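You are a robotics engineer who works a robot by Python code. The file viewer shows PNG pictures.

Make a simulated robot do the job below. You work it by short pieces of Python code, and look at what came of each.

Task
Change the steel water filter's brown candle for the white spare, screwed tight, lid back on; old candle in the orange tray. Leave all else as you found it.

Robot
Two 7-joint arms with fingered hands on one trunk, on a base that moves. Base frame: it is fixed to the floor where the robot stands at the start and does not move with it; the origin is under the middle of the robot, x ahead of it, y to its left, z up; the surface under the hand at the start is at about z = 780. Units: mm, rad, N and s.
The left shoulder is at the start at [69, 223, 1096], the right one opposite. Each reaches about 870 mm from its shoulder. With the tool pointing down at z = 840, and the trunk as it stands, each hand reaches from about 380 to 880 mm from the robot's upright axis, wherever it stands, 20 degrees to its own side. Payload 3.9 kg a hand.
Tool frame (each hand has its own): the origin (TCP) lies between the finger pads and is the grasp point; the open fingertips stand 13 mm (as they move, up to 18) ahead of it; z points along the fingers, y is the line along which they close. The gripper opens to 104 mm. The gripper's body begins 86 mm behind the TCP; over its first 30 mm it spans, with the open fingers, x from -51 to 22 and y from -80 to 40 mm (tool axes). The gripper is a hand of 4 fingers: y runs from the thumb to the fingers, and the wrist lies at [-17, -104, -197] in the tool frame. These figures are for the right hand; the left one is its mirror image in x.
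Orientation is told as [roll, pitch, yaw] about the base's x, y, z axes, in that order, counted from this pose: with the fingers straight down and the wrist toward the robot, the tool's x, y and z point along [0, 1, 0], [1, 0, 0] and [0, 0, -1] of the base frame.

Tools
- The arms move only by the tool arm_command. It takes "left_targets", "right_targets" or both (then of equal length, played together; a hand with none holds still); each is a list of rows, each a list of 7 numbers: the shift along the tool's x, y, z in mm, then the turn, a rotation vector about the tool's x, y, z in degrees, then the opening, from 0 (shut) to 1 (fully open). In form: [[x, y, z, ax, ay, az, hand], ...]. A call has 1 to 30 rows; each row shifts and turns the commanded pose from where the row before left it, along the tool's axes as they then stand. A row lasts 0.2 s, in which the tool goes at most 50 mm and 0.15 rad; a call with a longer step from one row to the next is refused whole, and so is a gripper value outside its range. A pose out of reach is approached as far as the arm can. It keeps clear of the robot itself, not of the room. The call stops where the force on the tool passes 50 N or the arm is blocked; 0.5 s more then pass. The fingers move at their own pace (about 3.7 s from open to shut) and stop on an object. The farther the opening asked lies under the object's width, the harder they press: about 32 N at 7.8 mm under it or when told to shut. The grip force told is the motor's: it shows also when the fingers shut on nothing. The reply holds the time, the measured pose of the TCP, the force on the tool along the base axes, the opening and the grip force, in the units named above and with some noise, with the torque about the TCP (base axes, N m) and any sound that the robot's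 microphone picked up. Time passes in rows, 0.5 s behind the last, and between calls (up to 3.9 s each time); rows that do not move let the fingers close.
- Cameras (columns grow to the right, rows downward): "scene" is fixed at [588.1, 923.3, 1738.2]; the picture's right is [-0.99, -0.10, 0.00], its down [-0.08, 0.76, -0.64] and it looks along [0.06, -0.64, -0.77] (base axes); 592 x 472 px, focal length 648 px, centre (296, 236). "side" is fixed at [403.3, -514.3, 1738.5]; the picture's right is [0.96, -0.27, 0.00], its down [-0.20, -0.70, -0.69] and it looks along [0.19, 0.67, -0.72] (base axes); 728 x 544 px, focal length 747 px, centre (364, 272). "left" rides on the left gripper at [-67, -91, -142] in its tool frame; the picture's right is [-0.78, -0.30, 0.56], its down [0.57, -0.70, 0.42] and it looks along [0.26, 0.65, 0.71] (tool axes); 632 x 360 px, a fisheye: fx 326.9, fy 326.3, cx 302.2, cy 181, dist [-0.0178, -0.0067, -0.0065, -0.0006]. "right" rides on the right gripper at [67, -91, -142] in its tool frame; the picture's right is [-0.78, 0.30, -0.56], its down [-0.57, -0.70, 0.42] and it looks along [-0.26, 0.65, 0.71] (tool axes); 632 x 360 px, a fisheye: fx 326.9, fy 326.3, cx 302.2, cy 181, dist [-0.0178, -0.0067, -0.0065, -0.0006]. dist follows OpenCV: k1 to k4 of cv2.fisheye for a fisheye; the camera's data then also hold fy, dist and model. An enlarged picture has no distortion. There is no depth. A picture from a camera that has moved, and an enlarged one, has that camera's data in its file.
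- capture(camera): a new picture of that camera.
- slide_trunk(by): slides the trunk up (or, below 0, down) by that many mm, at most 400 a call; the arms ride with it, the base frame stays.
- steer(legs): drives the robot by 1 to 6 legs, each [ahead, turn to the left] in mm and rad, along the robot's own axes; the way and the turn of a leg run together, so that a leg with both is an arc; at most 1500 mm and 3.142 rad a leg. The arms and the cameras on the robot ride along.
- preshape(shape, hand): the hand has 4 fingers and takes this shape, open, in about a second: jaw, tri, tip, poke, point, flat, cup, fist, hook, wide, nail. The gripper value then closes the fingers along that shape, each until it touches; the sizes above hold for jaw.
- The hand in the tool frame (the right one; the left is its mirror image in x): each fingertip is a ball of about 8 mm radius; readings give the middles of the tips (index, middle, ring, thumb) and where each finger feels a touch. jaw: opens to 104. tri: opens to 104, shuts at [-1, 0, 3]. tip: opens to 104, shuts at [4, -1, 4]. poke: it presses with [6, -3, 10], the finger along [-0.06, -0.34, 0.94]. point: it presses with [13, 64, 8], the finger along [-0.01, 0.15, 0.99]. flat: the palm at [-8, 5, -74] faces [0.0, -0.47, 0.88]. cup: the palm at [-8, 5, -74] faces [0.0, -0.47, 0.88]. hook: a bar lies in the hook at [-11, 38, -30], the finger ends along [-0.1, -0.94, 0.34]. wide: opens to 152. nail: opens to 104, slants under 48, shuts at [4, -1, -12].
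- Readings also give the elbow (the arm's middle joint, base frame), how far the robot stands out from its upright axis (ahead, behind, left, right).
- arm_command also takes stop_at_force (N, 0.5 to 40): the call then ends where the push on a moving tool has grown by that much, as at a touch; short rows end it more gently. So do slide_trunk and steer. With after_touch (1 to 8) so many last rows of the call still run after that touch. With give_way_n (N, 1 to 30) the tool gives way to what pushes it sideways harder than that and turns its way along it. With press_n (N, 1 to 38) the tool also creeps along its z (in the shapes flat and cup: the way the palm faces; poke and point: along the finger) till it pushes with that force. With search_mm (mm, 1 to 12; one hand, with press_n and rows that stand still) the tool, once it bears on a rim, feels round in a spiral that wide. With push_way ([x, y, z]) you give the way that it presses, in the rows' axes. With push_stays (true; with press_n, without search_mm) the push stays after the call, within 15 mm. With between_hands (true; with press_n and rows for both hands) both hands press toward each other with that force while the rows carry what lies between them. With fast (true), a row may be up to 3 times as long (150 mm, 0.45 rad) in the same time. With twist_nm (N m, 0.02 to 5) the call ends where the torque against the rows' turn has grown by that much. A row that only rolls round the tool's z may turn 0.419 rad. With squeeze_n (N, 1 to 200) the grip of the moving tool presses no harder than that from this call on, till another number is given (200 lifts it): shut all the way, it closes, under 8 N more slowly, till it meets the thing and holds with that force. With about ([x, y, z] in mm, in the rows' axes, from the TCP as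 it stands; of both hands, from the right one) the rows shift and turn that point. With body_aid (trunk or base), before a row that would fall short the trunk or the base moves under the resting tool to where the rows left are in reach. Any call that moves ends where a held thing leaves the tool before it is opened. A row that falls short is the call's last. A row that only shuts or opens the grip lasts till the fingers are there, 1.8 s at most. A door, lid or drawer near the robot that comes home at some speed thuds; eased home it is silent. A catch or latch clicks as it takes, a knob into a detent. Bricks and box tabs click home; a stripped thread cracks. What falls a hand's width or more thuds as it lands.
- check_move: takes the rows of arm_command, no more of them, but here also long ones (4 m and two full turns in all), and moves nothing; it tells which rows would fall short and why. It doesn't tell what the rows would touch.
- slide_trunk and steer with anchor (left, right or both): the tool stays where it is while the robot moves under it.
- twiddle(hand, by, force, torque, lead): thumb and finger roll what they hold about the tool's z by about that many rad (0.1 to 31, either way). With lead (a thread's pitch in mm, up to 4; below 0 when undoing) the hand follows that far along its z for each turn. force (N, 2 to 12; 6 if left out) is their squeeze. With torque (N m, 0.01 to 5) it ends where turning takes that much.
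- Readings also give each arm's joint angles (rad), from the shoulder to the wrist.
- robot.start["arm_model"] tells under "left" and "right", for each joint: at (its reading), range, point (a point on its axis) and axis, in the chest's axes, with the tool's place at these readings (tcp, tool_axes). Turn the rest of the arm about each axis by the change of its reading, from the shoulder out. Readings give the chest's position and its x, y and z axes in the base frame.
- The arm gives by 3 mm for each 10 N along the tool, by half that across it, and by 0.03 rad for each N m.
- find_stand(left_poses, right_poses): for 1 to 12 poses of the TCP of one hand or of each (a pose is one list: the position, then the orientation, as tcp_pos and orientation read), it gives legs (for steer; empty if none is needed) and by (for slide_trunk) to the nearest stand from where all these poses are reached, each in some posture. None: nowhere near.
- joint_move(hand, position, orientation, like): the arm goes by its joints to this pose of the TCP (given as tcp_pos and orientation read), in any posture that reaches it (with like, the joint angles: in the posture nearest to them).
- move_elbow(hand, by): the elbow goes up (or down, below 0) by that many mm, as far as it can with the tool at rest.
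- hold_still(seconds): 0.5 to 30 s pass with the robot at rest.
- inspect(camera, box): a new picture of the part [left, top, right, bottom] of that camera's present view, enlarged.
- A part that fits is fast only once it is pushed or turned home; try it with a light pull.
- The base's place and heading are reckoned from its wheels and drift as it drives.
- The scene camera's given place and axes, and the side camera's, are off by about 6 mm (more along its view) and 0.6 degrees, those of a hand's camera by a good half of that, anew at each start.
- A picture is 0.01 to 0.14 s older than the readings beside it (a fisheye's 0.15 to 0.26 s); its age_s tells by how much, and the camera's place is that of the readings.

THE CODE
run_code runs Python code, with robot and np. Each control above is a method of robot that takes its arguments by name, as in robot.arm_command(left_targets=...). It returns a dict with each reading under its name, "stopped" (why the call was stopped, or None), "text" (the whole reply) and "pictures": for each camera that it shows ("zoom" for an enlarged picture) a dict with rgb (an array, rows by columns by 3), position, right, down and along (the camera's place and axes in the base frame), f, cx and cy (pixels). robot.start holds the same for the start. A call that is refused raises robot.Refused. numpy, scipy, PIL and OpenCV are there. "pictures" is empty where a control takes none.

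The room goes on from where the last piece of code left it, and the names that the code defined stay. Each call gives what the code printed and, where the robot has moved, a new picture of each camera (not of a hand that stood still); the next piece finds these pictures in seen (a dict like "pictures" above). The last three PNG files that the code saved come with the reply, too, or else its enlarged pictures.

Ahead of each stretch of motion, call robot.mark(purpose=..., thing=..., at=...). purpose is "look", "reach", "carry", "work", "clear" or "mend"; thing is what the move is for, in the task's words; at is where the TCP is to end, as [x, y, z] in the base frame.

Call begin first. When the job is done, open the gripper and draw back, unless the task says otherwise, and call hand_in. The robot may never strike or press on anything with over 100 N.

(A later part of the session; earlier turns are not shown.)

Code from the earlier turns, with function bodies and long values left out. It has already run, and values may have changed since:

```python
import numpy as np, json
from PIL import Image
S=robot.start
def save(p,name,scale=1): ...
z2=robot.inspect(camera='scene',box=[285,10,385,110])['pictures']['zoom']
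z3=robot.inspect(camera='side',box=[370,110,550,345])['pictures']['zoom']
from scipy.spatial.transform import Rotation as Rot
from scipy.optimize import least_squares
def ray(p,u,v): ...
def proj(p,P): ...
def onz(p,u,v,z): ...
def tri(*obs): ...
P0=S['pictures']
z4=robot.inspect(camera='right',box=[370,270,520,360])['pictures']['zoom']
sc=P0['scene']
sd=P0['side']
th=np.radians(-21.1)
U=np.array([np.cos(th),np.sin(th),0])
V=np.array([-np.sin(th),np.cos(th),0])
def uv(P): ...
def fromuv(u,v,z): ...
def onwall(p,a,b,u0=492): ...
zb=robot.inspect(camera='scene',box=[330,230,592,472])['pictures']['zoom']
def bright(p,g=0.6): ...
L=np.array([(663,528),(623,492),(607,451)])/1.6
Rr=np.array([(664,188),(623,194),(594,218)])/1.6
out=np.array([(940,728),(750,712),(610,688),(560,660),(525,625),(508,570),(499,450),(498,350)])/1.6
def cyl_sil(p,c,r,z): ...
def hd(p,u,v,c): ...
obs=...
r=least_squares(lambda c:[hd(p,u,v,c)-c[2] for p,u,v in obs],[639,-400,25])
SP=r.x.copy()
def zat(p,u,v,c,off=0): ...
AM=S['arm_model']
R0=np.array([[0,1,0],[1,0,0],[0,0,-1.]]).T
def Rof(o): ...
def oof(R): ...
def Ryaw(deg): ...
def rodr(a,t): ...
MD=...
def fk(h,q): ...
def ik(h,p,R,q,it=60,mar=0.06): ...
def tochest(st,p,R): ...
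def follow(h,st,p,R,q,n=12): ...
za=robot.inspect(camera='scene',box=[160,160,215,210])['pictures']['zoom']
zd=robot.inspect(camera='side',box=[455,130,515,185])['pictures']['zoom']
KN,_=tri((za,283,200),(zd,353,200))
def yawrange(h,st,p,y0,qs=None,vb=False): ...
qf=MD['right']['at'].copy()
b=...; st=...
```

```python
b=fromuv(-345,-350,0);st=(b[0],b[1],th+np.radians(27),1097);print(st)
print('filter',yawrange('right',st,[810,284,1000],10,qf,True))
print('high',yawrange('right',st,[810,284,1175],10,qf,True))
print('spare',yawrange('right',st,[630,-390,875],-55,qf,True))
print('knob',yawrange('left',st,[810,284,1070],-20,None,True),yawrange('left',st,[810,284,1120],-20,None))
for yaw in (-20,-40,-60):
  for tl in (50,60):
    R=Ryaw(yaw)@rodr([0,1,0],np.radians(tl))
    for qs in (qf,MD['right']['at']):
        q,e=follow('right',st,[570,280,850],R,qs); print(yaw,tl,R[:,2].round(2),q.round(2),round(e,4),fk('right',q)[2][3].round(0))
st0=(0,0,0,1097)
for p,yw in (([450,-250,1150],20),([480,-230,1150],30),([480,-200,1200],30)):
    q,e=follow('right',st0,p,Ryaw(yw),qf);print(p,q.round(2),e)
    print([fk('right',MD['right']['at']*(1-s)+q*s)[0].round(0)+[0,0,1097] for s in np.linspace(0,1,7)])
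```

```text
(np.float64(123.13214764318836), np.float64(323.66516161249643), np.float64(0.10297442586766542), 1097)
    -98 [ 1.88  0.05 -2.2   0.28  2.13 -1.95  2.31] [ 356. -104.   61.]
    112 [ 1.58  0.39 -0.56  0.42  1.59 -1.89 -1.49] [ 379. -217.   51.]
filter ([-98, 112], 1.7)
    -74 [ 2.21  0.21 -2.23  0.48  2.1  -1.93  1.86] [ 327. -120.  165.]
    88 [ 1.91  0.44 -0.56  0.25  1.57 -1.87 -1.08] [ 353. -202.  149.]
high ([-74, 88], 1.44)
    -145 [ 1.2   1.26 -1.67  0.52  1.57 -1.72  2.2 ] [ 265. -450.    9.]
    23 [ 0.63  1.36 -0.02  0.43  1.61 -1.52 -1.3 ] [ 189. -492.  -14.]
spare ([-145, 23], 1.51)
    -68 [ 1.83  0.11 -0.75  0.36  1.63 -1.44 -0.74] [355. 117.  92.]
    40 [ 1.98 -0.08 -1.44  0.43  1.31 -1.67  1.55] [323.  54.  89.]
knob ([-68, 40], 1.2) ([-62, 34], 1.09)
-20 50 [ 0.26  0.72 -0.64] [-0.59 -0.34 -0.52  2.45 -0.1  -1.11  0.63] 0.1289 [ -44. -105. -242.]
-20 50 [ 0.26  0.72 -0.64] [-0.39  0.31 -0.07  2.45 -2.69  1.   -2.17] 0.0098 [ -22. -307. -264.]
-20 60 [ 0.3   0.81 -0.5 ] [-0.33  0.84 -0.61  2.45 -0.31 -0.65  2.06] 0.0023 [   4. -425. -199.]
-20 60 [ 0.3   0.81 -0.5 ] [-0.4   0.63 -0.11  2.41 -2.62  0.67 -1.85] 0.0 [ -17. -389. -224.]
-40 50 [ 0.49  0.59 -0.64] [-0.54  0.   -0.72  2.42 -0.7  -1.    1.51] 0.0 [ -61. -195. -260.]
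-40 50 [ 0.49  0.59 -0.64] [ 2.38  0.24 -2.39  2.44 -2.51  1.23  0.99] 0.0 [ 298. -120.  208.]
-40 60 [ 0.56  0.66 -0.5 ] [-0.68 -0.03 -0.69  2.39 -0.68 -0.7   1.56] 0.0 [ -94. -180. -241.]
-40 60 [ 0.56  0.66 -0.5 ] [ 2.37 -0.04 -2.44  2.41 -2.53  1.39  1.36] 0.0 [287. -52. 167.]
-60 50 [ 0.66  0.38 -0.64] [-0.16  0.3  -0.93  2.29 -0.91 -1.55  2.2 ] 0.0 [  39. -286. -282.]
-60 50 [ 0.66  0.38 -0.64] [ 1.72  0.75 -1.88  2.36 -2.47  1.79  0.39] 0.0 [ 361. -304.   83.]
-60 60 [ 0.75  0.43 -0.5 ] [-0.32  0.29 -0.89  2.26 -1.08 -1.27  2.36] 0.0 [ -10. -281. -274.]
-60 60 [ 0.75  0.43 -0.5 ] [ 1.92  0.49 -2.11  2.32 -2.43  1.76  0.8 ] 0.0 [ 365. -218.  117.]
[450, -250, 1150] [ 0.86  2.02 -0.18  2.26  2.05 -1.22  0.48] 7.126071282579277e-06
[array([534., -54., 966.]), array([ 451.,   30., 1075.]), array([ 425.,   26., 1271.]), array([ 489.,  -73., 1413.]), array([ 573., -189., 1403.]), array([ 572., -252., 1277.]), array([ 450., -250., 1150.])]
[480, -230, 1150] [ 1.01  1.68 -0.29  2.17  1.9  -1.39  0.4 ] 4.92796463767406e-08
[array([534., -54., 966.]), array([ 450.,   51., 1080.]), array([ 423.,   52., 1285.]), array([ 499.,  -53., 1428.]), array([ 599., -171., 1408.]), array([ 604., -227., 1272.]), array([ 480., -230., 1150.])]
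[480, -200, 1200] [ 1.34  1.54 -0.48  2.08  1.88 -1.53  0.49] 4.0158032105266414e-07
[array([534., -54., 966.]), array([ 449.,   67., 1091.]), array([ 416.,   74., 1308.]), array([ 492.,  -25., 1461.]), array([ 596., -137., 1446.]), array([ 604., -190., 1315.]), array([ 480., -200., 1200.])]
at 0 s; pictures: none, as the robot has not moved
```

```python
print('jet',tri((sc,363,185),(P0['right'],134,216.5),(P0['left'],589.5,62)))
print('stub',tri((sc,329.5,124.5),(sd,441,495),(P0['right'],314,231)))
for q in [(263,192),(480,86),(405,243),(363.5,180),(415,101),(329,128),(341,110)]: print(q,onz(sc,*q,851).round(0),uv(onz(sc,*q,851)))
for hd_ in (-35,-45,-55,-65):
  for zc_ in (1097,1200):
    st=(3,-1,np.radians(hd_),zc_)
    print(hd_,zc_,'filter',yawrange('left',st,[810,284,1000],10),'high',yawrange('left',st,[810,284,1175],10),'spare',yawrange('left',st,[630,-390,875],-45),'stove',yawrange('left',st,[560,10,895],-10))
    for yaw in (70,100,130):
        R=Ryaw(yaw)@rodr([0,1,0],np.radians(-55))
        q0,e=follow('left',st,[810,284,1175],Ryaw(60),MD['left']['at'])
        q,e=follow('left',st,[570,285,850],R,q0); print('     tray',yaw,R[:,2].round(2),R[:,0].round(2),q.round(2),round(e,4),fk('left',q)[2][3].round(0))
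```

```text
jet (array([542.1,  37.5, 840.6]), [4.7, 3.3, 3.1])
stub (array([ 620.6, -109.5,  861.5]), [1.6, 1.4, 0.8])
(263, 192) [735.  85. 851.] [ 312. -353.  851.]
(480, 86) [ 300. -284.  851.] [  39. -853.  851.]
(405, 243) [469. 183. 851.] [  28. -357.  851.]
(363.5, 180) [547.  34. 851.] [ 155. -468.  851.]
(415, 101) [ 444. -217.  851.] [ 149. -739.  851.]
(329, 128) [ 623. -110.  851.] [ 277. -575.  851.]
(341, 110) [ 601. -171.  851.] [ 279. -639.  851.]
-35 1097 filter ([-62, 112], 1.48) high ([-20, 64], 1.05) spare ([-111, 21], 1.29) stove None
     tray 70 [ 0.77 -0.28 -0.57] [-0.54  0.2  -0.82] [-0.83  0.17  0.36  2.42 -0.35 -0.89  2.12] 0.0 [-140.  257. -206.]
     tray 100 [ 0.81  0.14 -0.57] [-0.56 -0.1  -0.82] [-0.61  0.44  0.13  2.32 -0.61 -1.64  2.62] 0.0 [ -82.  338. -223.]
     tray 130 [ 0.63  0.53 -0.57] [-0.44 -0.37 -0.82] [-0.05 -0.06  0.39  1.99 -1.17 -1.78  2.45] 0.0 [  83.  219. -290.]
-35 1200 filter ([-68, 112], 1.5) high ([-56, 76], 1.38) spare ([-99, 15], 1.14) stove ([-190, 68], 2.38)
     tray 70 [ 0.77 -0.28 -0.57] [-0.54  0.2  -0.82] [-0.76  0.    0.31  2.12 -0.6  -0.61  2.22] 0.0 [-117.  214. -228.]
     tray 100 [ 0.81  0.14 -0.57] [-0.56 -0.1  -0.82] [-0.58  0.17  0.11  2.04 -0.85 -1.33  2.7 ] 0.0 [ -75.  265. -251.]
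     tray 130 [ 0.63  0.53 -0.57] [-0.44 -0.37 -0.82] [-0.13 -0.12  0.38  1.77 -1.16 -1.63  2.73] 0.0 [  60.  201. -290.]
-45 1097 filter ([-62, 118], 1.5) high ([-26, 76], 1.14) spare ([-129, 45], 1.52) stove None
     tray 70 [ 0.77 -0.28 -0.57] [-0.54  0.2  -0.82] [-0.99  0.    0.51  2.44 -0.28 -0.78  2.12] 0.0 [-167.  205. -181.]
     tray 100 [ 0.81  0.14 -0.57] [-0.56 -0.1  -0.82] [-0.7   0.09  0.37  2.36 -0.69 -1.44  2.46] 0.0 [-105.  243. -236.]
     tray 130 [ 0.63  0.53 -0.57] [-0.44 -0.37 -0.82] [-0.17 -0.04  0.57  2.08 -1.08 -1.78  2.45] 0.0 [  46.  227. -290.]
-45 1200 filter ([-68, 124], 1.54) high ([-56, 94], 1.41) spare ([-123, 33], 1.39) stove ([-190, -4], 2.45)
     tray 70 [ 0.77 -0.28 -0.57] [-0.54  0.2  -0.82] [-0.78 -0.23  0.55  2.16 -0.45 -0.51  2.01] 0.0 [-107.  153. -225.]
     tray 100 [ 0.81  0.14 -0.57] [-0.56 -0.1  -0.82] [-0.67 -0.07  0.35  2.08 -0.88 -1.18  2.64] 0.0 [ -91.  201. -245.]
     tray 130 [ 0.63  0.53 -0.57] [-0.44 -0.37 -0.82] [-0.23 -0.13  0.55  1.85 -1.08 -1.61  2.73] 0.0 [  29.  202. -287.]
-55 1097 filter ([-62, 106], 1.5) high ([-32, 88], 1.13) spare ([-147, 69], 1.7) stove None
     tray 70 [ 0.77 -0.28 -0.57] [-0.54  0.2  -0.82] [ 1.1   0.43  2.3   2.43  0.02 -1.47 -0.24] 0.0 [ 333.  318. -111.]
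     tray 100 [ 0.81  0.14 -0.57] [-0.56 -0.1  -0.82] [-0.69 -0.2   0.65  2.39 -0.68 -1.27  2.33] 0.0 [ -91.  168. -240.]
     tray 130 [ 0.63  0.53 -0.57] [-0.44 -0.37 -0.82] [-0.3  -0.04  0.74  2.13 -0.96 -1.78  2.48] 0.0 [   3.  229. -283.]
-55 1200 filter ([-62, 124], 1.53) high ([-50, 106], 1.4) spare ([-141, 57], 1.58) stove None
     tray 70 [ 0.77 -0.28 -0.57] [-0.54  0.2  -0.82] [-0.92 -0.27  0.64  2.12 -0.45 -0.44  2.18] 0.0 [-134.  136. -198.]
     tray 100 [ 0.81  0.14 -0.57] [-0.56 -0.1  -0.82] [-0.71 -0.24  0.57  2.1  -0.85 -1.06  2.61] 0.0 [ -92.  155. -236.]
     tray 130 [ 0.63  0.53 -0.57] [-0.44 -0.37 -0.82] [-0.34 -0.13  0.7   1.9  -0.98 -1.6   2.74] 0.0 [  -5.  201. -281.]
-65 1097 filter ([-56, 118], 1.45) high ([-20, 88], 1.06) spare ([-171, 93], 1.85) stove ([-160, 170], 2.44)
     tray 70 [ 0.77 -0.28 -0.57] [-0.54  0.2  -0.82] [ 0.34 -0.16  2.14  2.45  0.37 -1.21  0.61] 0.0 [ 151.  200. -279.]
     tray 100 [ 0.81  0.14 -0.57] [-0.56 -0.1  -0.82] [-0.86 -0.26  0.78  2.38 -0.55 -1.22  2.43] 0.0 [-126.  145. -208.]
     tray 130 [ 0.63  0.53 -0.57] [-0.44 -0.37 -0.82] [-0.46 -0.05  0.9   2.16 -0.8  -1.79  2.54] 0.0 [ -45.  224. -269.]
-65 1200 filter ([-56, 112], 1.48) high ([-44, 94], 1.35) spare ([-159, 87], 1.73) stove ([-112, 170], 2.4)
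     tray 70 [ 0.77 -0.28 -0.57] [-0.54  0.2  -0.82] [-1.04 -0.33  0.73  2.06 -0.46 -0.36  2.34] 0.0 [-148.  114. -173.]
     tray 100 [ 0.81  0.14 -0.57] [-0.56 -0.1  -0.82] [-0.87 -0.26  0.65  2.09 -0.74 -1.05  2.71] 0.0 [-124.  142. -209.]
     tray 130 [ 0.63  0.53 -0.57] [-0.44 -0.37 -0.82] [-0.33 -0.22  0.97  1.92 -0.94 -1.51  2.7 ] 0.0 [  -7.  181. -278.]
at 0 s; pictures: none, as the robot has not moved
```

```python
def Rtray(yaw,tl): return Ryaw(yaw)@rodr([0,1,0],np.radians(-tl))
for hd_,zc_ in ((-38,1220),(-42,1250)):
    st=(3,-1,np.radians(hd_),zc_);q=MD['left']['at'];print(hd_,zc_)
    for n,p,R in [('pre',[810,284,1140],Ryaw(40)),('knob',[810,284,1070],Ryaw(40)),('up',[810,284,1120],Ryaw(40)),('stove',[545,25,890],Ryaw(60)),('stove-',[545,25,890],Ryaw(-70)),('above',[810,284,1090],Ryaw(-40)),('c0',[810,284,1000],Ryaw(-50)),('c1',[810,284,1000],Ryaw(105)),('c2',[810,284,1000],Ryaw(40)),('hi',[810,284,1170],Ryaw(40)),('mid',[610,360,1150],Rtray(0,20)),('tray',[592,335,850],Rtray(-15,60)),('mid',[560,200,1020],Ryaw(-50)),('mid2',[600,-100,1020],Ryaw(-50)),('spare',[630,-390,875],Ryaw(-50)),('sp up',[630,-390,1000],Ryaw(-50)),('hi',[810,284,1170],Ryaw(80))]:
        q2,e=follow('left',st,p,R,q)
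        if n!='stove-': q=q2
        el=rodr([0,0,1],st[2])@fk('left',q2)[2][3]+[0,0,zc_]
        print('  ',n,q2.round(2),round(e,4),el.round(0))
```

```text
-38 1220
   pre [-0.16  1.81  0.14  1.46  1.2  -1.39  1.3 ] 0.0 [ 384.  339. 1290.]
   knob [-0.2   1.77  0.03  1.51  1.14 -1.27  1.4 ] 0.0 [ 383.  345. 1273.]
   up [-0.21  1.81  0.14  1.48  1.19 -1.34  1.33] 0.0 [ 383.  341. 1287.]
   stove [ 0.61  1.42 -1.09  2.32  0.94 -1.87  2.79] 0.0 [ 445.  279. 1189.]
   stove- [-0.91  1.71  0.31  2.28  1.3  -0.37  0.07] 0.0 [ 346.  374. 1270.]
   above [ 0.94  1.91 -1.17  1.12  2.35 -1.   -0.69] 0.0 [ 390.  327. 1314.]
   c0 [ 0.6   1.74 -0.91  0.95  2.46 -1.01 -1.  ] 0.0 [ 414.  317. 1268.]
   c1 [ 0.91  1.36 -1.02  0.91  1.13 -1.82  2.2 ] 0.0 [ 470.  236. 1214.]
   c2 [ 0.67  1.88 -1.14  1.58  1.18 -1.    1.58] 0.0 [ 394.  329. 1299.]
   hi [ 0.85  1.96 -0.92  1.5   1.31 -1.34  1.29] 0.0 [ 380.  330. 1326.]
   mid [ 0.84  2.51 -1.41  1.88  2.8  -0.75 -0.26] 0.6118 [ 247.  352. 1398.]
   tray [ 2.49  2.51 -2.51  1.    2.58 -1.32 -0.67] 0.7626 [ 304.  379. 1194.]
   mid [ 0.82  2.51 -1.36  2.3   2.65 -0.48 -0.86] 0.2344 [ 249.  350. 1401.]
   mid2 [-0.55  2.28  0.26  2.21  1.24 -0.4   1.01] 0.0 [ 391.  262. 1385.]
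   spare [-1.09  2.51  0.71  1.54  0.52 -0.22  2.1 ] 1.5044 [ 433.  184. 1359.]
   sp up [-1.09  2.51  0.97  1.56  1.35 -0.46  1.21] 1.1486 [ 431.  179. 1365.]
   hi [-0.95  2.41  0.44  0.99  1.81 -1.5   1.77] 0.0001 [ 421.  218. 1367.]
-42 1250
   pre [-0.33  1.56  0.45  1.49  0.95 -1.49  1.24] 0.0 [ 391.  339. 1257.]
   knob [-0.37  1.51  0.33  1.52  0.91 -1.36  1.33] 0.0 [ 384.  344. 1240.]
   up [-0.38  1.56  0.43  1.51  0.96 -1.44  1.27] 0.0 [ 388.  342. 1257.]
   stove [ 0.3   1.39 -0.87  2.29  0.82 -1.87  2.77] 0.0 [ 438.  278. 1190.]
   stove- [ 1.49  2.03 -2.48  2.16  0.02  0.05  1.19] 0.0009 [ 380.  330. 1333.]
   above [-0.58  2.08 -0.51  0.96  0.28  0.92  1.75] 0.0004 [ 405.  291. 1362.]
   c0 [-1.09  2.09 -0.07  0.95  0.58  0.86  1.37] 0.3024 [ 416.  284. 1346.]
   c1 [-1.09  2.51  0.11  0.92  2.4  -1.23  2.16] 0.7253 [ 447.  168. 1380.]
   c2 [-0.6   2.   -0.1   1.52  1.28 -0.82  1.68] 0.0 [ 405.  299. 1348.]
   hi [ 0.18  2.22 -0.63  1.53  1.6  -1.03  1.35] 0.0 [ 371.  289. 1413.]
   mid [ 0.88  2.51 -1.56  1.89  2.8  -0.72 -0.35] 0.6955 [ 269.  340. 1421.]
   tray [ 2.48  2.51 -2.51  0.88  2.59 -1.37 -0.74] 0.9023 [ 328.  358. 1225.]
   mid [ 0.77  2.51 -1.48  2.27  2.8  -0.42 -1.07] 0.249 [ 274.  330. 1433.]
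   mid2 [-0.47  2.51  0.04  2.14  2.8   0.05 -0.17] 0.2893 [ 392.  189. 1455.]
   spare [-1.09  2.51  0.46  1.56  2.8   0.29 -0.24] 1.5787 [ 446.  159. 1385.]
   sp up [-0.96  2.51  0.37  1.64  2.8   0.13  0.15] 1.4209 [ 437.  162. 1403.]
   hi [-0.79  2.29  0.24  1.13  1.77 -1.45  1.84] 0.0 [ 423.  226. 1397.]
at 0 s; pictures: none, as the robot has not moved
```

```python
last=S
def pose(h,r=None):
    r=r or last; return np.array(r[h+'_tcp_pos'],float),Rof(r[h+'_orientation'])
def rows_from(p,R,poses):
    rows=[]
    for p2,R2,g in poses:
        p2=np.array(p2,float)
        rows.append([*map(float,R.T@(p2-p)),*map(float,np.degrees(Rot.from_matrix(R.T@R2).as_rotvec())),float(g)]);p,R=p2,R2
    return rows
def virt(st,poses):
    out=[]
    for p,R,g in poses:
        a,B=tochest(st,p,R);out.append((a+[0,0,1097],B,g))
    return out
st=(3,-1,np.radians(-40),1220)
seqA=[([810,284,1140],Ryaw(30),1),([810,284,1070],Ryaw(30),1),([810,284,1120],Ryaw(30),1),([600,80,1100],Ryaw(50),1),([545,25,890],Ryaw(55),1),([600,80,1100],Ryaw(40),1),([810,284,1090],Ryaw(-40),1),([810,284,1000],Ryaw(-50),1),([810,284,1000],Ryaw(105),1),([810,284,1000],Ryaw(40),1),([810,284,1170],Ryaw(40),1),([640,350,1150],Rtray(0,20),1),([592,335,850],Rtray(-15,60),1)]
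print(robot.check_move(left_targets=rows_from(*pose('left'),virt(st,seqA)))['text'])
seqB=[([592,335,850],Rtray(-15,60),1),([600,200,1020],Ryaw(-50),1),([600,-100,1020],Ryaw(-50),1),([630,-390,875],Ryaw(-50),1)]
print(robot.check_move(left_targets=rows_from(*pose('left'),virt(st,seqB)))['text'])
```

```text
every row is in reach
left fingertips at the last pose, as now bent (base frame): [[292.0, 655.0, 736.0], [288.0, 665.0, 715.0], [282.0, 679.0, 696.0], [181.0, 611.0, 726.0]]
every row is in reach
left fingertips at the last pose, as now bent (base frame): [[786.0, 85.0, 749.0], [791.0, 108.0, 748.0], [796.0, 131.0, 752.0], [671.0, 118.0, 751.0]]
at 0 s; pictures: scene, side
```

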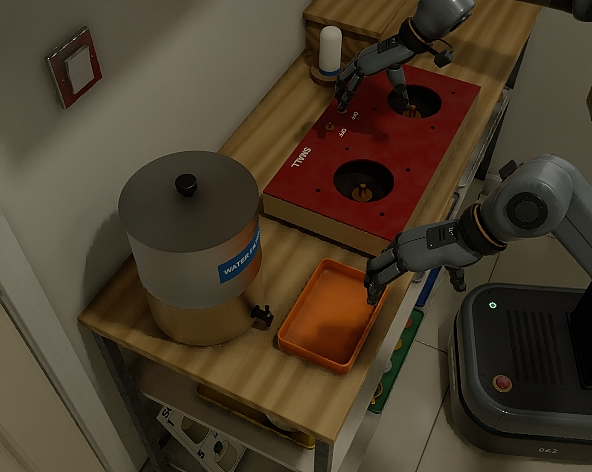

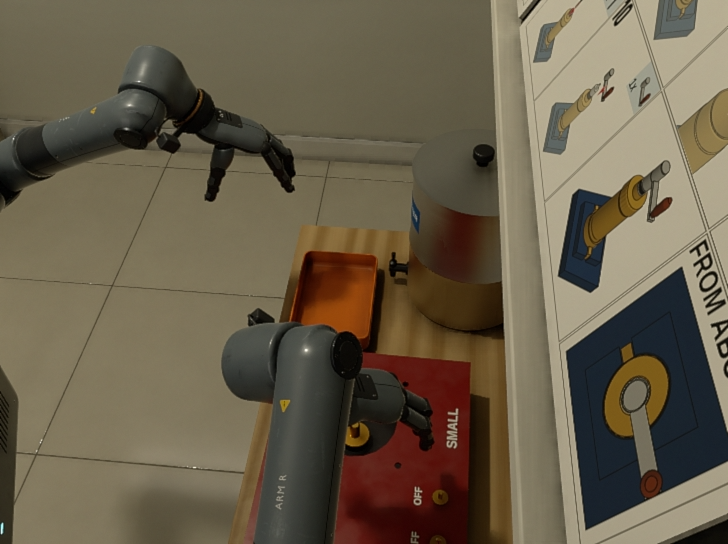

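```python
robot.mark(purpose='reach',thing='lid of the water filter',at=[811,285,1070])
r=robot.slide_trunk(by=120)
last=robot.steer(legs=[[0,-0.70]])
print(r['stopped']);print(last['text'])
```

```text
None
t: 4.4
left_tcp_pos: [607.4, -12.9, 1123.9]
left_orientation: [0.001, 0.001, -0.702]
left_ft_force: [-1.6, -0.6, -0.4]
left_torque: [0.0, -0.04, -0.02]
left_width: 103.7
left_finger_force: 0.1
left_shape: jaw
left_fingertips: [[-11.2, 58.9, 3.3], [10.8, 59.6, 3.7], [35.4, 59.9, -0.3], [0.5, -59.6, 1.1]]
left_joint angles: [-0.059, 1.251, 0.463, 2.314, 1.223, -1.539, 0.557]
left_elbow: [389.1, 327.2, 1134.6]
right_tcp_pos: [373.7, -386.8, 1084.3]
right_orientation: [-0.001, 0.001, -0.701]
right_ft_force: [-0.4, 0.6, 0.2]
right_torque: [0.02, -0.02, 0.0]
right_width: 103.6
right_finger_force: 0.0
right_shape: jaw
right_fingertips: [[12.0, 59.3, 2.9], [-11.3, 59.9, 4.3], [-35.1, 59.9, -0.3], [0.2, -60.6, 0.4]]
right_joint angles: [1.122, 0.885, -0.709, 1.927, -2.218, 1.669, -2.112]
right_elbow: [1.9, -502.9, 1184.2]
trunk travel left (down, up): [-667.0, 273.0]
robot x, y, heading: [1.6, -2.0, -0.702]
stands out: [612.0, 242.0, 578.0, 457.0]
chest position: [0.5, 1.2, 1213.3]
chest axes: [[0.7635, -0.6458, 0.0], [0.6458, 0.7635, -0.0006], [0.0004, 0.0004, 1.0]]
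at 4 s; pictures: scene, right, left, side
```

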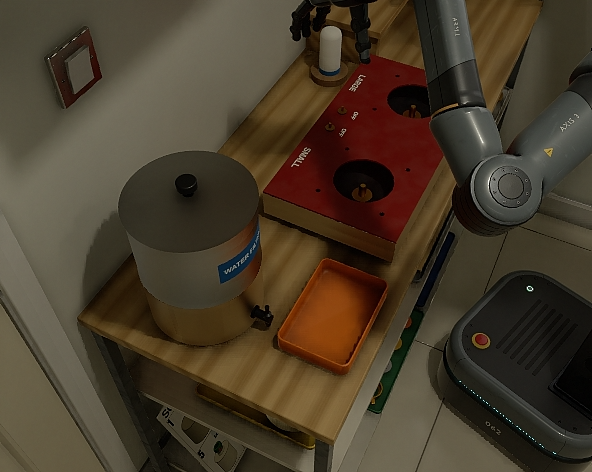

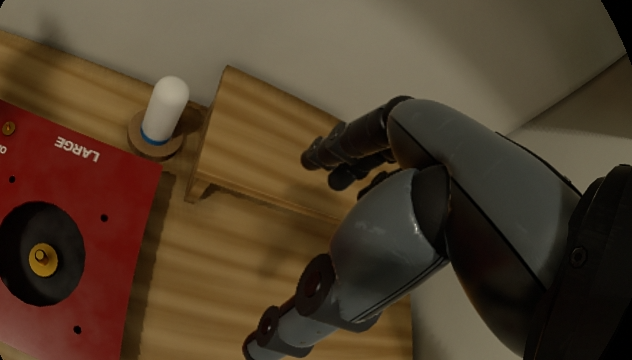

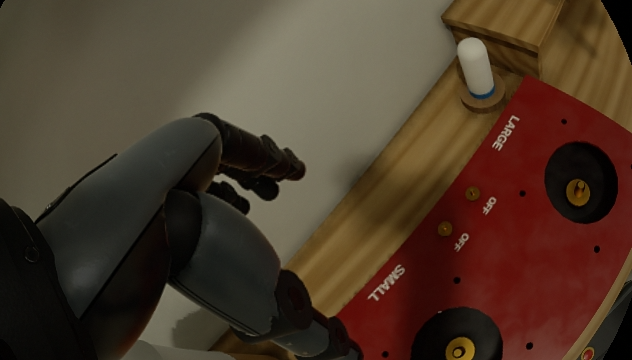

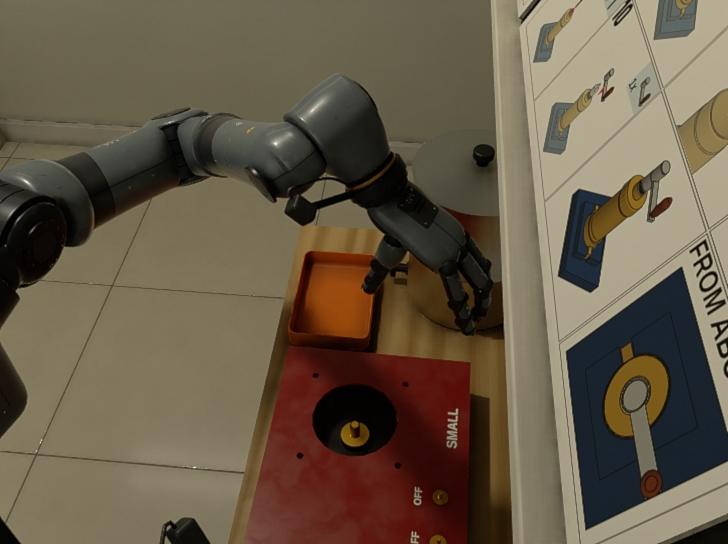

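```python
P1=dict(seen); L1=last
from PIL import ImageDraw
def tips(h,r=None):
    r=r or last;p,R=pose(h,r);return p+np.array(r[h+'_fingertips'])@R.T
def draw(p,pts=(),circles=(),g=0.6,scale=1,balls=()):
    im=Image.fromarray(bright(p,g))
    if scale!=1: im=im.resize((int(im.width*scale),int(im.height*scale)),Image.LANCZOS)
    d=ImageDraw.Draw(im)
    for P in pts:
        u,v=proj(p,P)[0]*scale;d.line([u-5,v,u+5,v],fill=(0,255,0));d.line([u,v-5,u,v+5],fill=(0,255,0))
    for c,r in circles:
        t=np.linspace(0,2*np.pi,72);Q=proj(p,np.array(c)+np.c_[r*np.cos(t),r*np.sin(t),0*t])*scale
        for u,v in Q: d.ellipse([u-.7,v-.7,u+.7,v+.7],fill=(0,255,255))
    for P in balls:
        u,v=proj(p,P)[0]*scale;rr=8*p['f']/np.linalg.norm(P-p['position'])*scale;d.ellipse([u-rr,v-rr,u+rr,v+rr],outline=(255,255,0))
    return im
def zoom(c,box): return robot.inspect(camera=c,box=[int(round(x)) for x in box])['pictures']['zoom']
s_r=zoom('right',[105,62,215,172]);s_l=zoom('left',[430,25,530,125]);s_s=zoom('scene',[285,15,375,95])
f_sd=zoom('side',[350,235,510,350]);f_sc=zoom('scene',[275,0,385,80])
def cat(ims,name):
    W=sum(i.width for i in ims);H=max(i.height for i in ims);o=Image.new('RGB',(W,H));x=0
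    for i in ims:o.paste(i,(x,0));x+=i.width
    o.save(name)
cat([draw(s_r),draw(s_l)],'a.png');cat([draw(f_sd,balls=tips('left')),draw(f_sc,balls=tips('left'))],'b.png');draw(P1['left'],balls=tips('left'),scale=2).save('c.png')
```

```text
at 4 s; pictures: a.png, b.png, c.png
```

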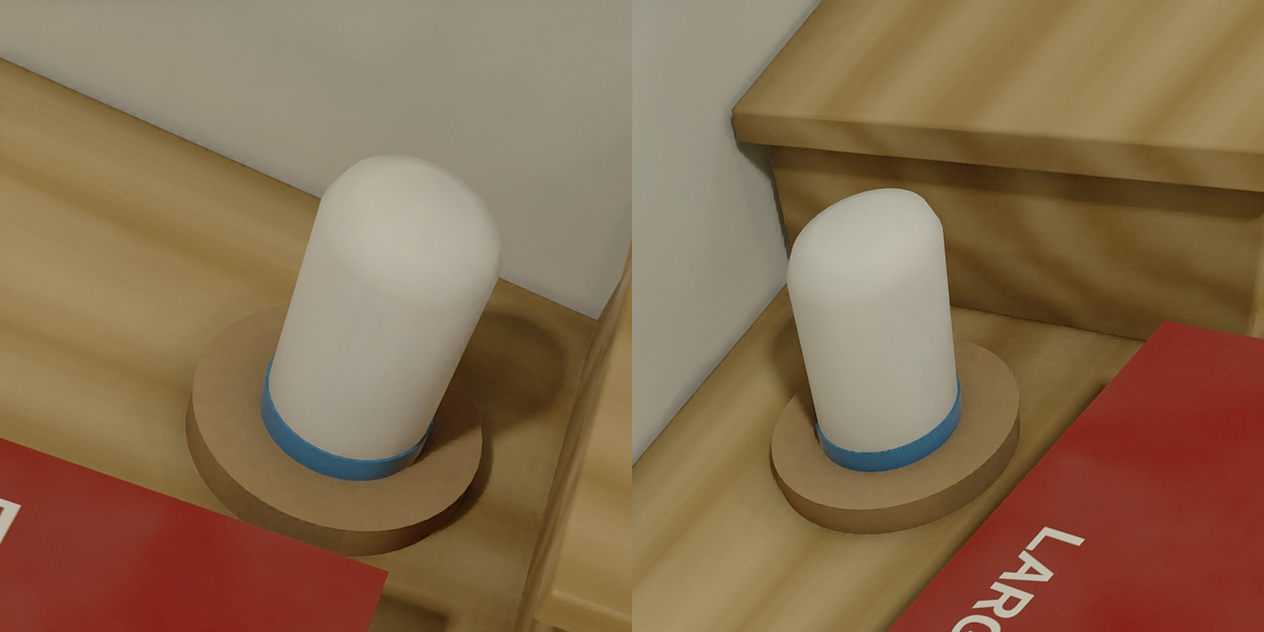

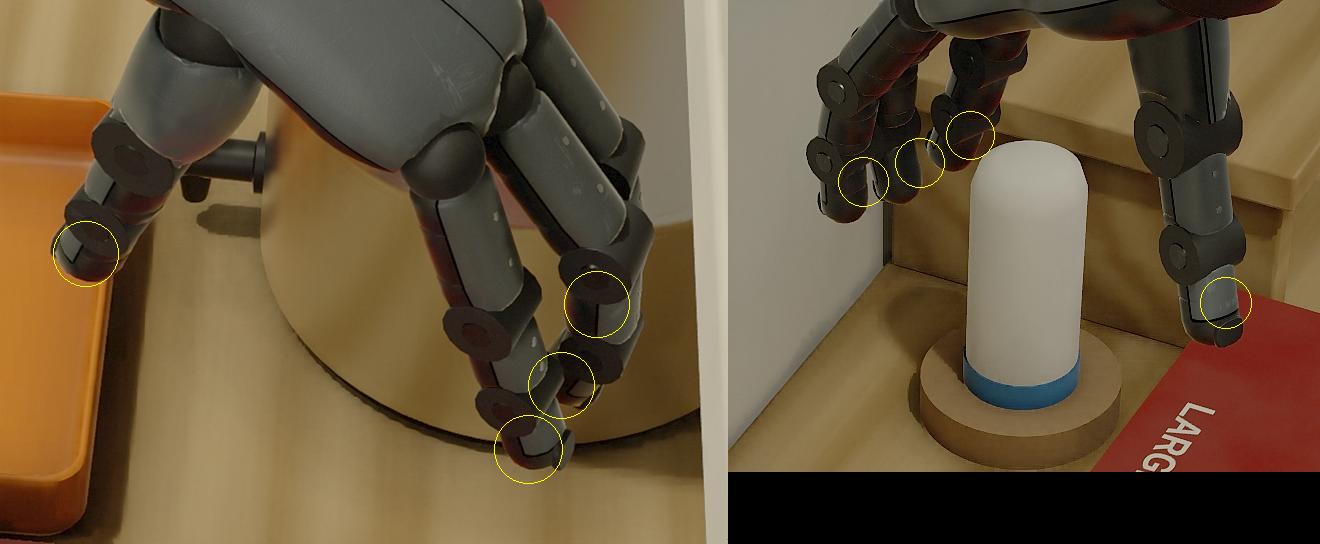

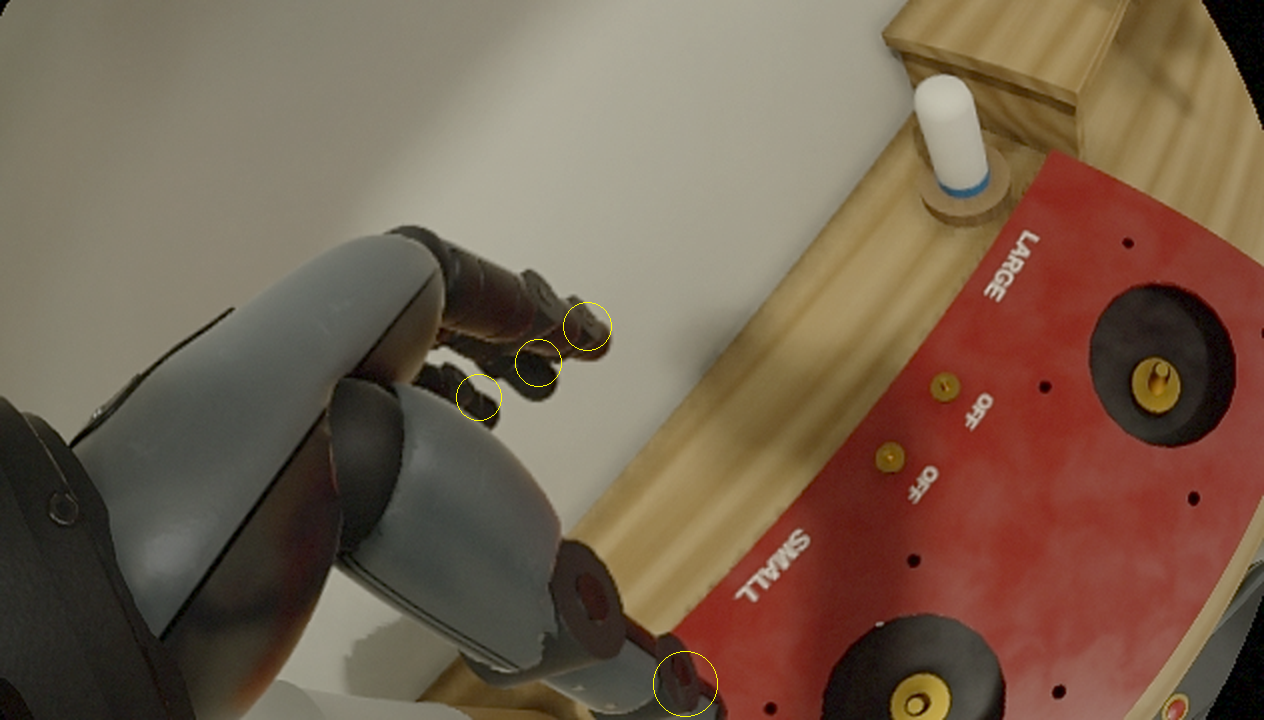

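```python
from scipy.spatial.transform import Slerp
from scipy.ndimage import gaussian_filter1d
def path(p0,R0_,g0,wps,v=40,w=0.125,smooth=0.8,ramp=2.0):
    P=[np.array(p0,float)]+[np.array(x[0],float) for x in wps];Rs=[R0_]+[x[1] for x in wps];G=[g0]+[x[2] for x in wps]
    T=[0]
    for i in range(1,len(P)):
        T.append(T[-1]+max(np.linalg.norm(P[i]-P[i-1])/v,Rot.from_matrix(Rs[i-1].T@Rs[i]).magnitude()/w,1e-3))
    T=np.array(T);N=400;t=np.linspace(0,T[-1],N)
    X=np.stack([np.interp(t,T,np.array(P)[:,k]) for k in range(3)],1)
    Q=Slerp(T,Rot.from_matrix(np.array(Rs)))(t).as_quat()
    for i in range(1,N):
        if Q[i]@Q[i-1]<0:Q[i]*=-1
    A=np.c_[X,Q,np.interp(t,T,G)]
    if len(P)>2 and smooth>0:
        E=np.vstack([2*A[0]-A[:0:-1],A,2*A[-1]-A[-2::-1]]);A=gaussian_filter1d(E,min(smooth/T[-1]*N,N/4.5),axis=0)[N-1:2*N-1]
    ramp=min(ramp,max(T[-1],0.5));n=int(np.ceil(T[-1]+ramp));k=np.arange(n)+0.5
    sp=np.minimum(1,np.minimum(k,n-k)/ramp);s=np.cumsum(sp)/sp.sum()*T[-1]
    B=np.stack([np.interp(s,t,A[:,j]) for j in range(8)],1)
    return [(b[:3],Rot.from_quat(b[3:7]).as_matrix(),float(np.clip(b[7],0,1))) for b in B]
GR=1.0
def brief(r=None,h='left'):
    r=r or last
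    print('\n'.join(l for l in r['text'].split('\n') if not l.startswith(('right_' if h=='left' else 'left_','trunk','stands','chest axes','robot x'))))
def go(wps,check=True,v=40,w=0.125,smooth=0.8,g=None,**kw):
    global last,GR
    p,R=pose('left');ps=path(p,R,GR,wps,v,w,smooth)
    if g is not None: ps=[(a,b,g) for a,b,_ in ps]
    rows=rows_from(p,R,ps)
    assert len(rows)<=30,len(rows)
    if check:
        t=robot.check_move(left_targets=rows)['text']
        if not t.startswith('every row'): print(t);raise RuntimeError('not in reach')
    last=robot.arm_command(left_targets=rows,**kw);GR=rows[-1][6]
    if last['stopped']: print('STOPPED',last['stopped'])
    return last
robot.mark(purpose='reach',thing='lid of the water filter',at=[811,285,1070])
last=robot.preshape(shape='tri',hand='left')
go([([811,285,1118],Ryaw(35),0.7)])
brief()
```

```text
t: 9.1
left_tcp_pos: [811.4, 283.7, 1117.7]
left_orientation: [-0.001, 0.003, 0.61]
left_ft_force: [0.7, 0.0, 0.1]
left_torque: [-0.01, 0.01, -0.01]
left_width: 72.1
left_finger_force: 0.0
left_shape: tri
left_fingertips: [[-10.9, 43.4, 3.4], [10.8, 44.2, 4.0], [30.1, -8.2, -53.3], [1.0, -44.8, 3.3]]
left_joint angles: [-0.012, 1.424, 0.354, 1.461, 0.803, -1.583, 1.04]
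left_elbow: [404.9, 328.8, 1182.1]
left joints allow a turn about the tool's z of: [1.571, -1.396]
chest position: [0.3, 0.8, 1212.8]
at 9 s; pictures: scene, left, side
```

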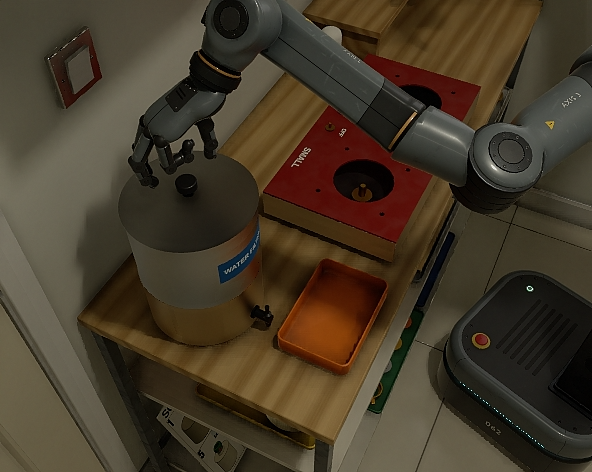

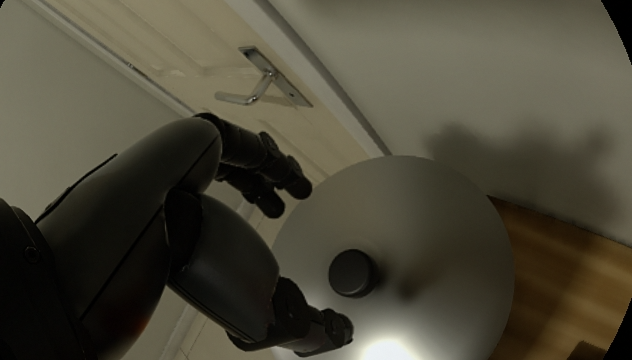

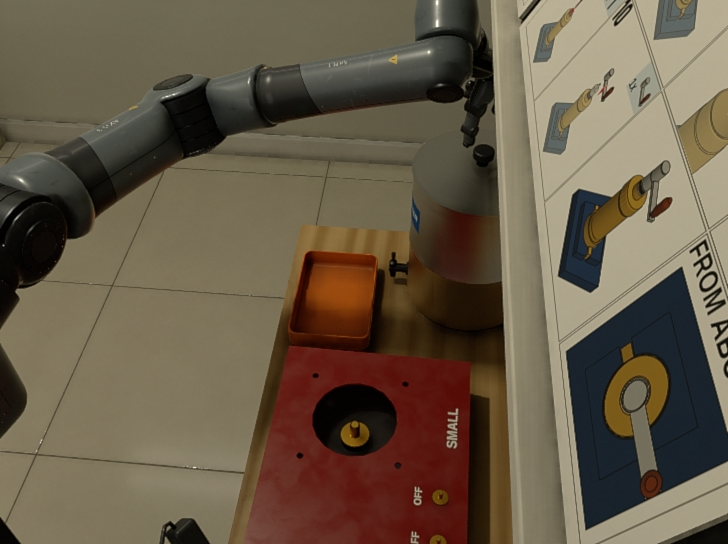

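```python
P2=dict(seen);L2=last
k_l=zoom('left',[300,222,405,327]);k_s=zoom('scene',[115,120,235,215]);k_d=zoom('side',[440,105,520,180])
cat([draw(k_l,pts=[KN],circles=[(KN,16.3)],g=.5),draw(P2['left'],circles=[([811,285,1038],103)],balls=tips('left'))],'a.png')
cat([draw(k_s,balls=tips('left'),g=.5),draw(k_d,balls=tips('left'),g=.5)],'b.png')
from scipy.ndimage import map_coordinates
def edge_circle(p,c,r,angs,span=12,ch=None):
    im=np.asarray(p['rgb'],float);im=im.mean(2) if ch is None else im@np.array(ch,float);out=[]
    for a in np.radians(angs):
        rr=np.linspace(r-span,r+span,161);Pw=np.array(c)+np.c_[rr*np.cos(a),rr*np.sin(a),0*rr];q=proj(p,Pw)
        if q.min()<1 or q[:,0].max()>im.shape[1]-2 or q[:,1].max()>im.shape[0]-2: continue
        val=gaussian_filter1d(map_coordinates(im,[q[:,1]-.5,q[:,0]-.5],order=1),3,order=1);i=np.argmax(np.abs(val));out.append(q[i])
    return np.array(out)
def fit_circle(p,px,z):
    Q=np.array([onz(p,*q,z) for q in px]);r=least_squares(lambda c:np.hypot(Q[:,0]-c[0],Q[:,1]-c[1])-c[2],[*Q[:,:2].mean(0),50],loss='soft_l1',f_scale=0.3);return r.x.round(1),np.median(np.abs(r.fun)).round(2)
e_l=edge_circle(P2['left'],[811,285,1038],103,np.arange(-120,110,5))
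for z in (1030,1035,1040,1045):print(z,fit_circle(P2['left'],e_l,z))
```

```text
1030 (array([807.5, 281.6, 109.1]), np.float64(0.19))
1035 (array([806.8, 279.4, 106.7]), np.float64(0.19))
1040 (array([806.2, 277.1, 104.4]), np.float64(0.18))
1045 (array([805.5, 274.9, 102. ]), np.float64(0.18))
at 9 s; pictures: a.png, b.png
```

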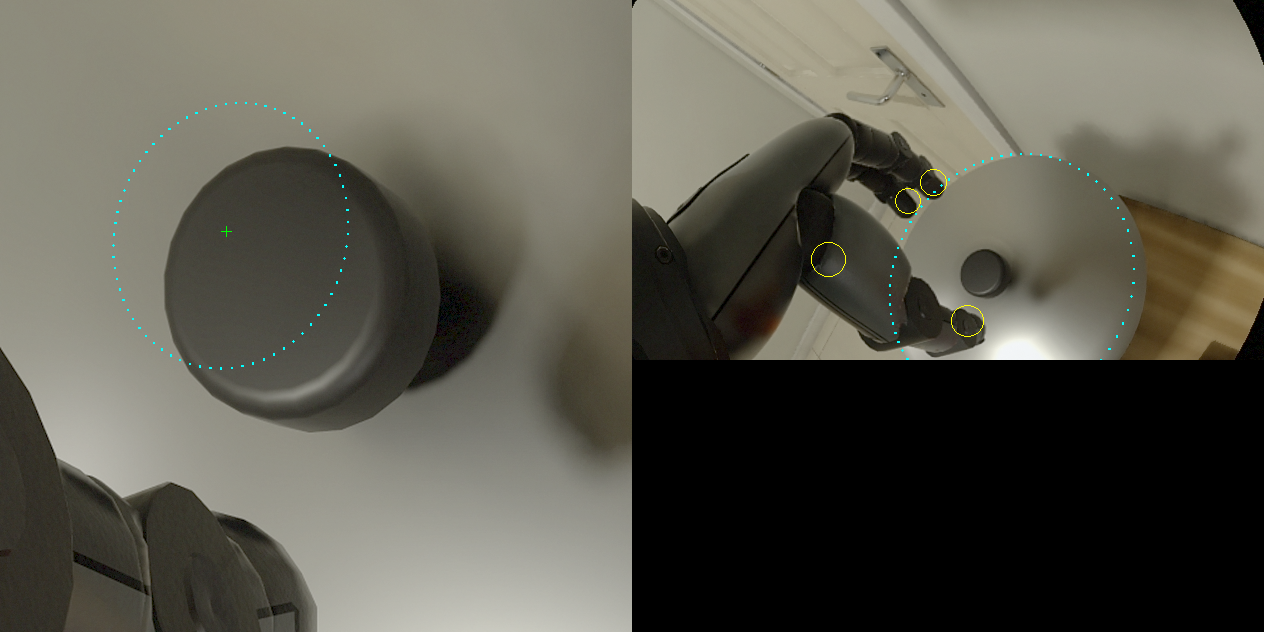

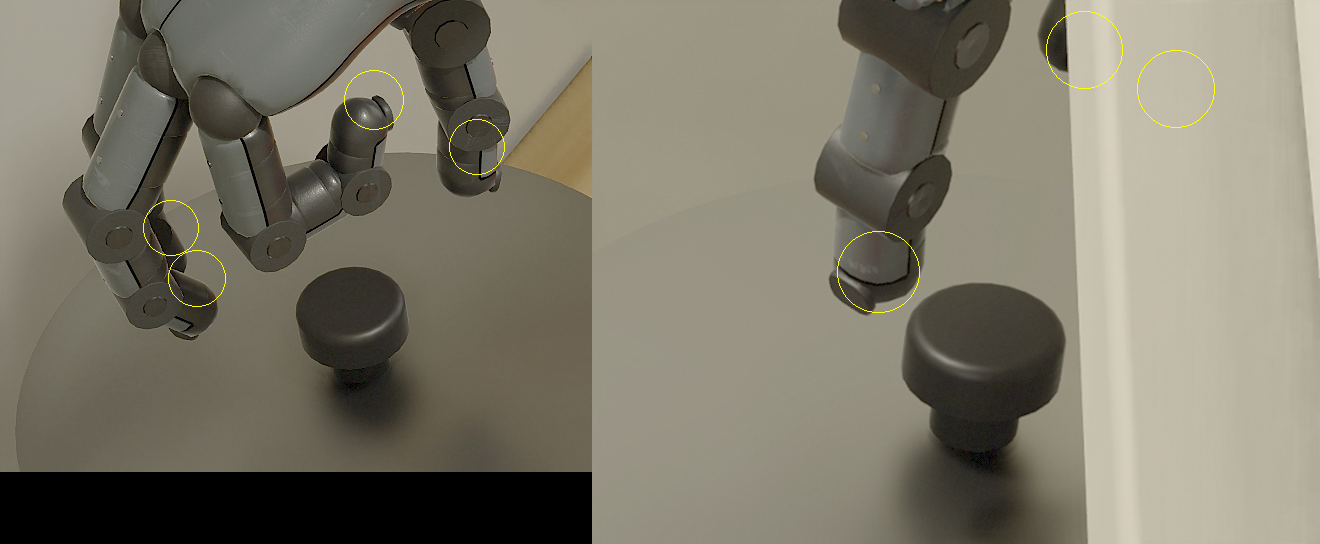

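```python
FC=np.array([808.5,278.3])
robot.mark(purpose='reach',thing='lid of the water filter',at=[*FC,1069])
go([([*FC,1095],Ryaw(35),0.6),([*FC,1069],Ryaw(35),0.5)],v=15,stop_at_force=8)
brief()
def grip(g,n=2,**kw):
    global last,GR
    last=robot.arm_command(left_targets=[[0,0,0,0,0,0,g]]*n,**kw);GR=g
    return last
if not last['stopped']:
    grip(0.0,3,squeeze_n=22);brief()
L3=last
k_l=zoom('left',[230,170,400,330]);k_s=zoom('scene',[115,130,235,225])
cat([draw(k_l,g=.5),draw(k_s,balls=tips('left'),g=.5)],'a.png')
```

```text
t: 11.9
left_tcp_pos: [808.3, 278.3, 1068.9]
left_orientation: [-0.002, 0.003, 0.606]
left_ft_force: [0.3, -0.4, 0.0]
left_torque: [-0.01, -0.02, 0.0]
left_width: 51.5
left_finger_force: 0.2
left_shape: tri
left_fingertips: [[-8.9, 32.8, 3.9], [11.9, 34.4, 3.4], [30.1, -8.2, -53.3], [-0.1, -35.7, 3.9]]
left_joint angles: [-0.066, 1.34, 0.337, 1.508, 0.737, -1.531, 1.087]
left_elbow: [394.9, 330.2, 1156.1]
left joints allow a turn about the tool's z of: [1.745, -1.396]
chest position: [0.3, 0.8, 1212.8]
t: 14.1
left_tcp_pos: [807.9, 276.7, 1067.1]
left_orientation: [-0.004, 0.01, 0.61]
left_ft_force: [-1.4, -0.8, -0.3]
left_mean force: [-0.31, -0.22, 0.11]
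left_torque: [-0.18, 0.07, 0.03]
left_width: 22.6
left_finger_force: 21.7
left_shape: tri
left_fingertips: [[-8.4, 19.2, 3.6], [11.1, 12.6, 2.5], [30.0, -5.6, -62.1], [-0.3, -17.5, 1.2]]
left_touch: [[-6.8, 18.1, -2.1], [9.1, 13.4, -3.0], -, [-1.1, -16.1, 1.6]]
left_joint angles: [-0.065, 1.339, 0.337, 1.508, 0.742, -1.532, 1.087]
left_elbow: [394.4, 332.7, 1154.6]
left joints allow a turn about the tool's z of: [1.745, -1.396]
chest position: [0.2, 0.4, 1212.7]
at 14 s; pictures: scene, left, side, a.png
```

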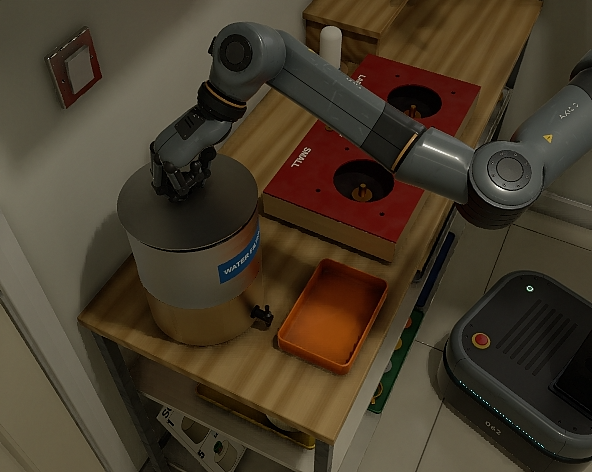

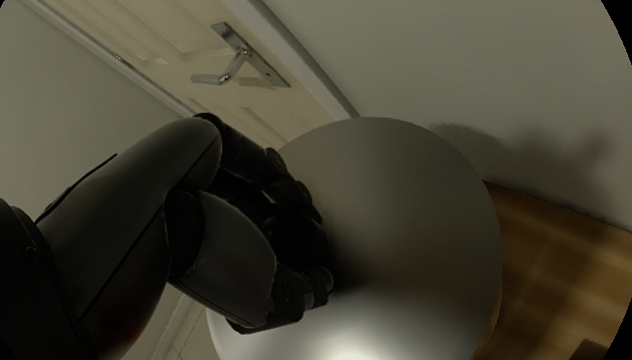

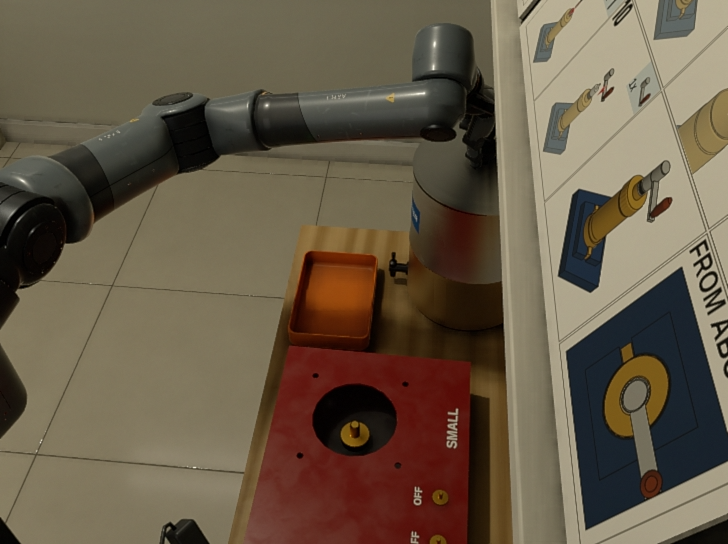

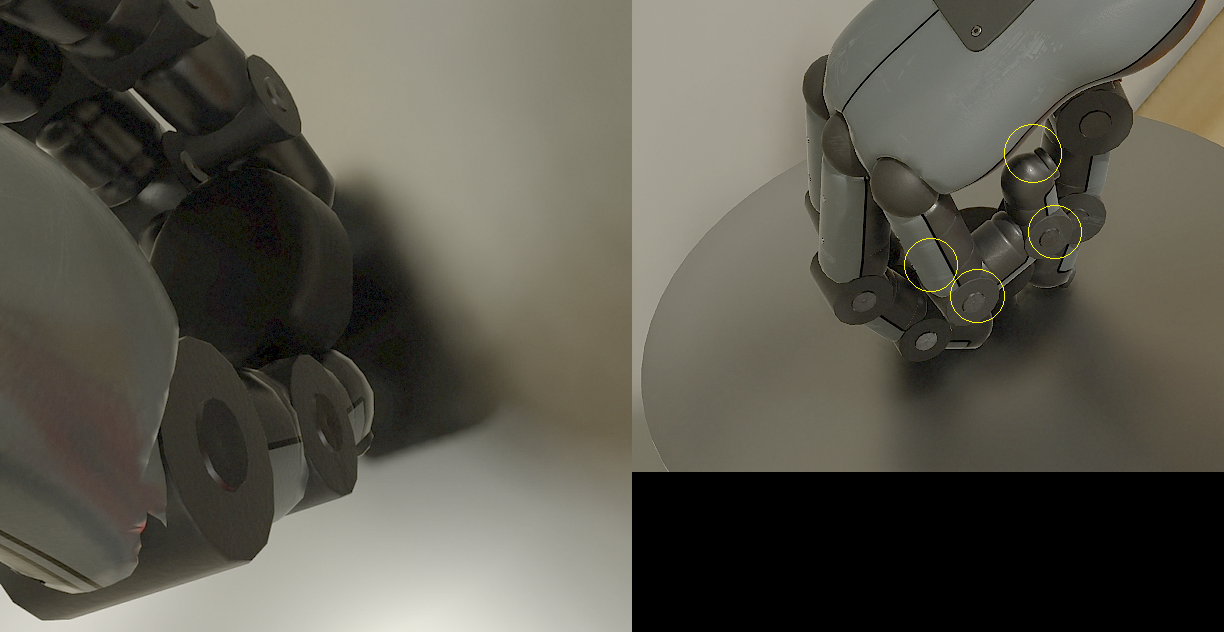

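```python
P3=dict(seen)
robot.mark(purpose='carry',thing='lid',at=[547,28,890])
go([([*FC,1125],Ryaw(35),0)],v=12)
brief();L4=last
k_s=zoom('scene',[95,100,285,290]);k_d=zoom('side',[390,80,530,250])
cat([draw(k_s,g=.5),draw(k_d,g=.5)],'a.png')
```

```text
t: 16.4
left_tcp_pos: [807.4, 280.6, 1126.4]
left_orientation: [0.006, -0.014, 0.616]
left_ft_force: [-0.1, -0.2, -2.7]
left_torque: [-0.01, 0.04, -0.01]
left_width: 19.1
left_finger_force: 22.3
left_shape: tri
left_fingertips: [[-8.3, 19.2, 3.3], [11.4, 12.7, 3.3], [30.1, -4.3, -63.9], [1.3, -17.0, 1.8]]
left_touch: [[-7.1, 18.0, 0.9], [8.9, 12.2, 0.5], -, [-0.1, -13.8, 0.2]]
left_joint angles: [-0.016, 1.429, 0.363, 1.487, 0.789, -1.607, 1.059]
left_elbow: [406.5, 328.3, 1184.2]
left joints allow a turn about the tool's z of: [1.745, -1.396]
chest position: [0.7, 0.9, 1212.8]
at 16 s; pictures: scene, left, side, a.png
```

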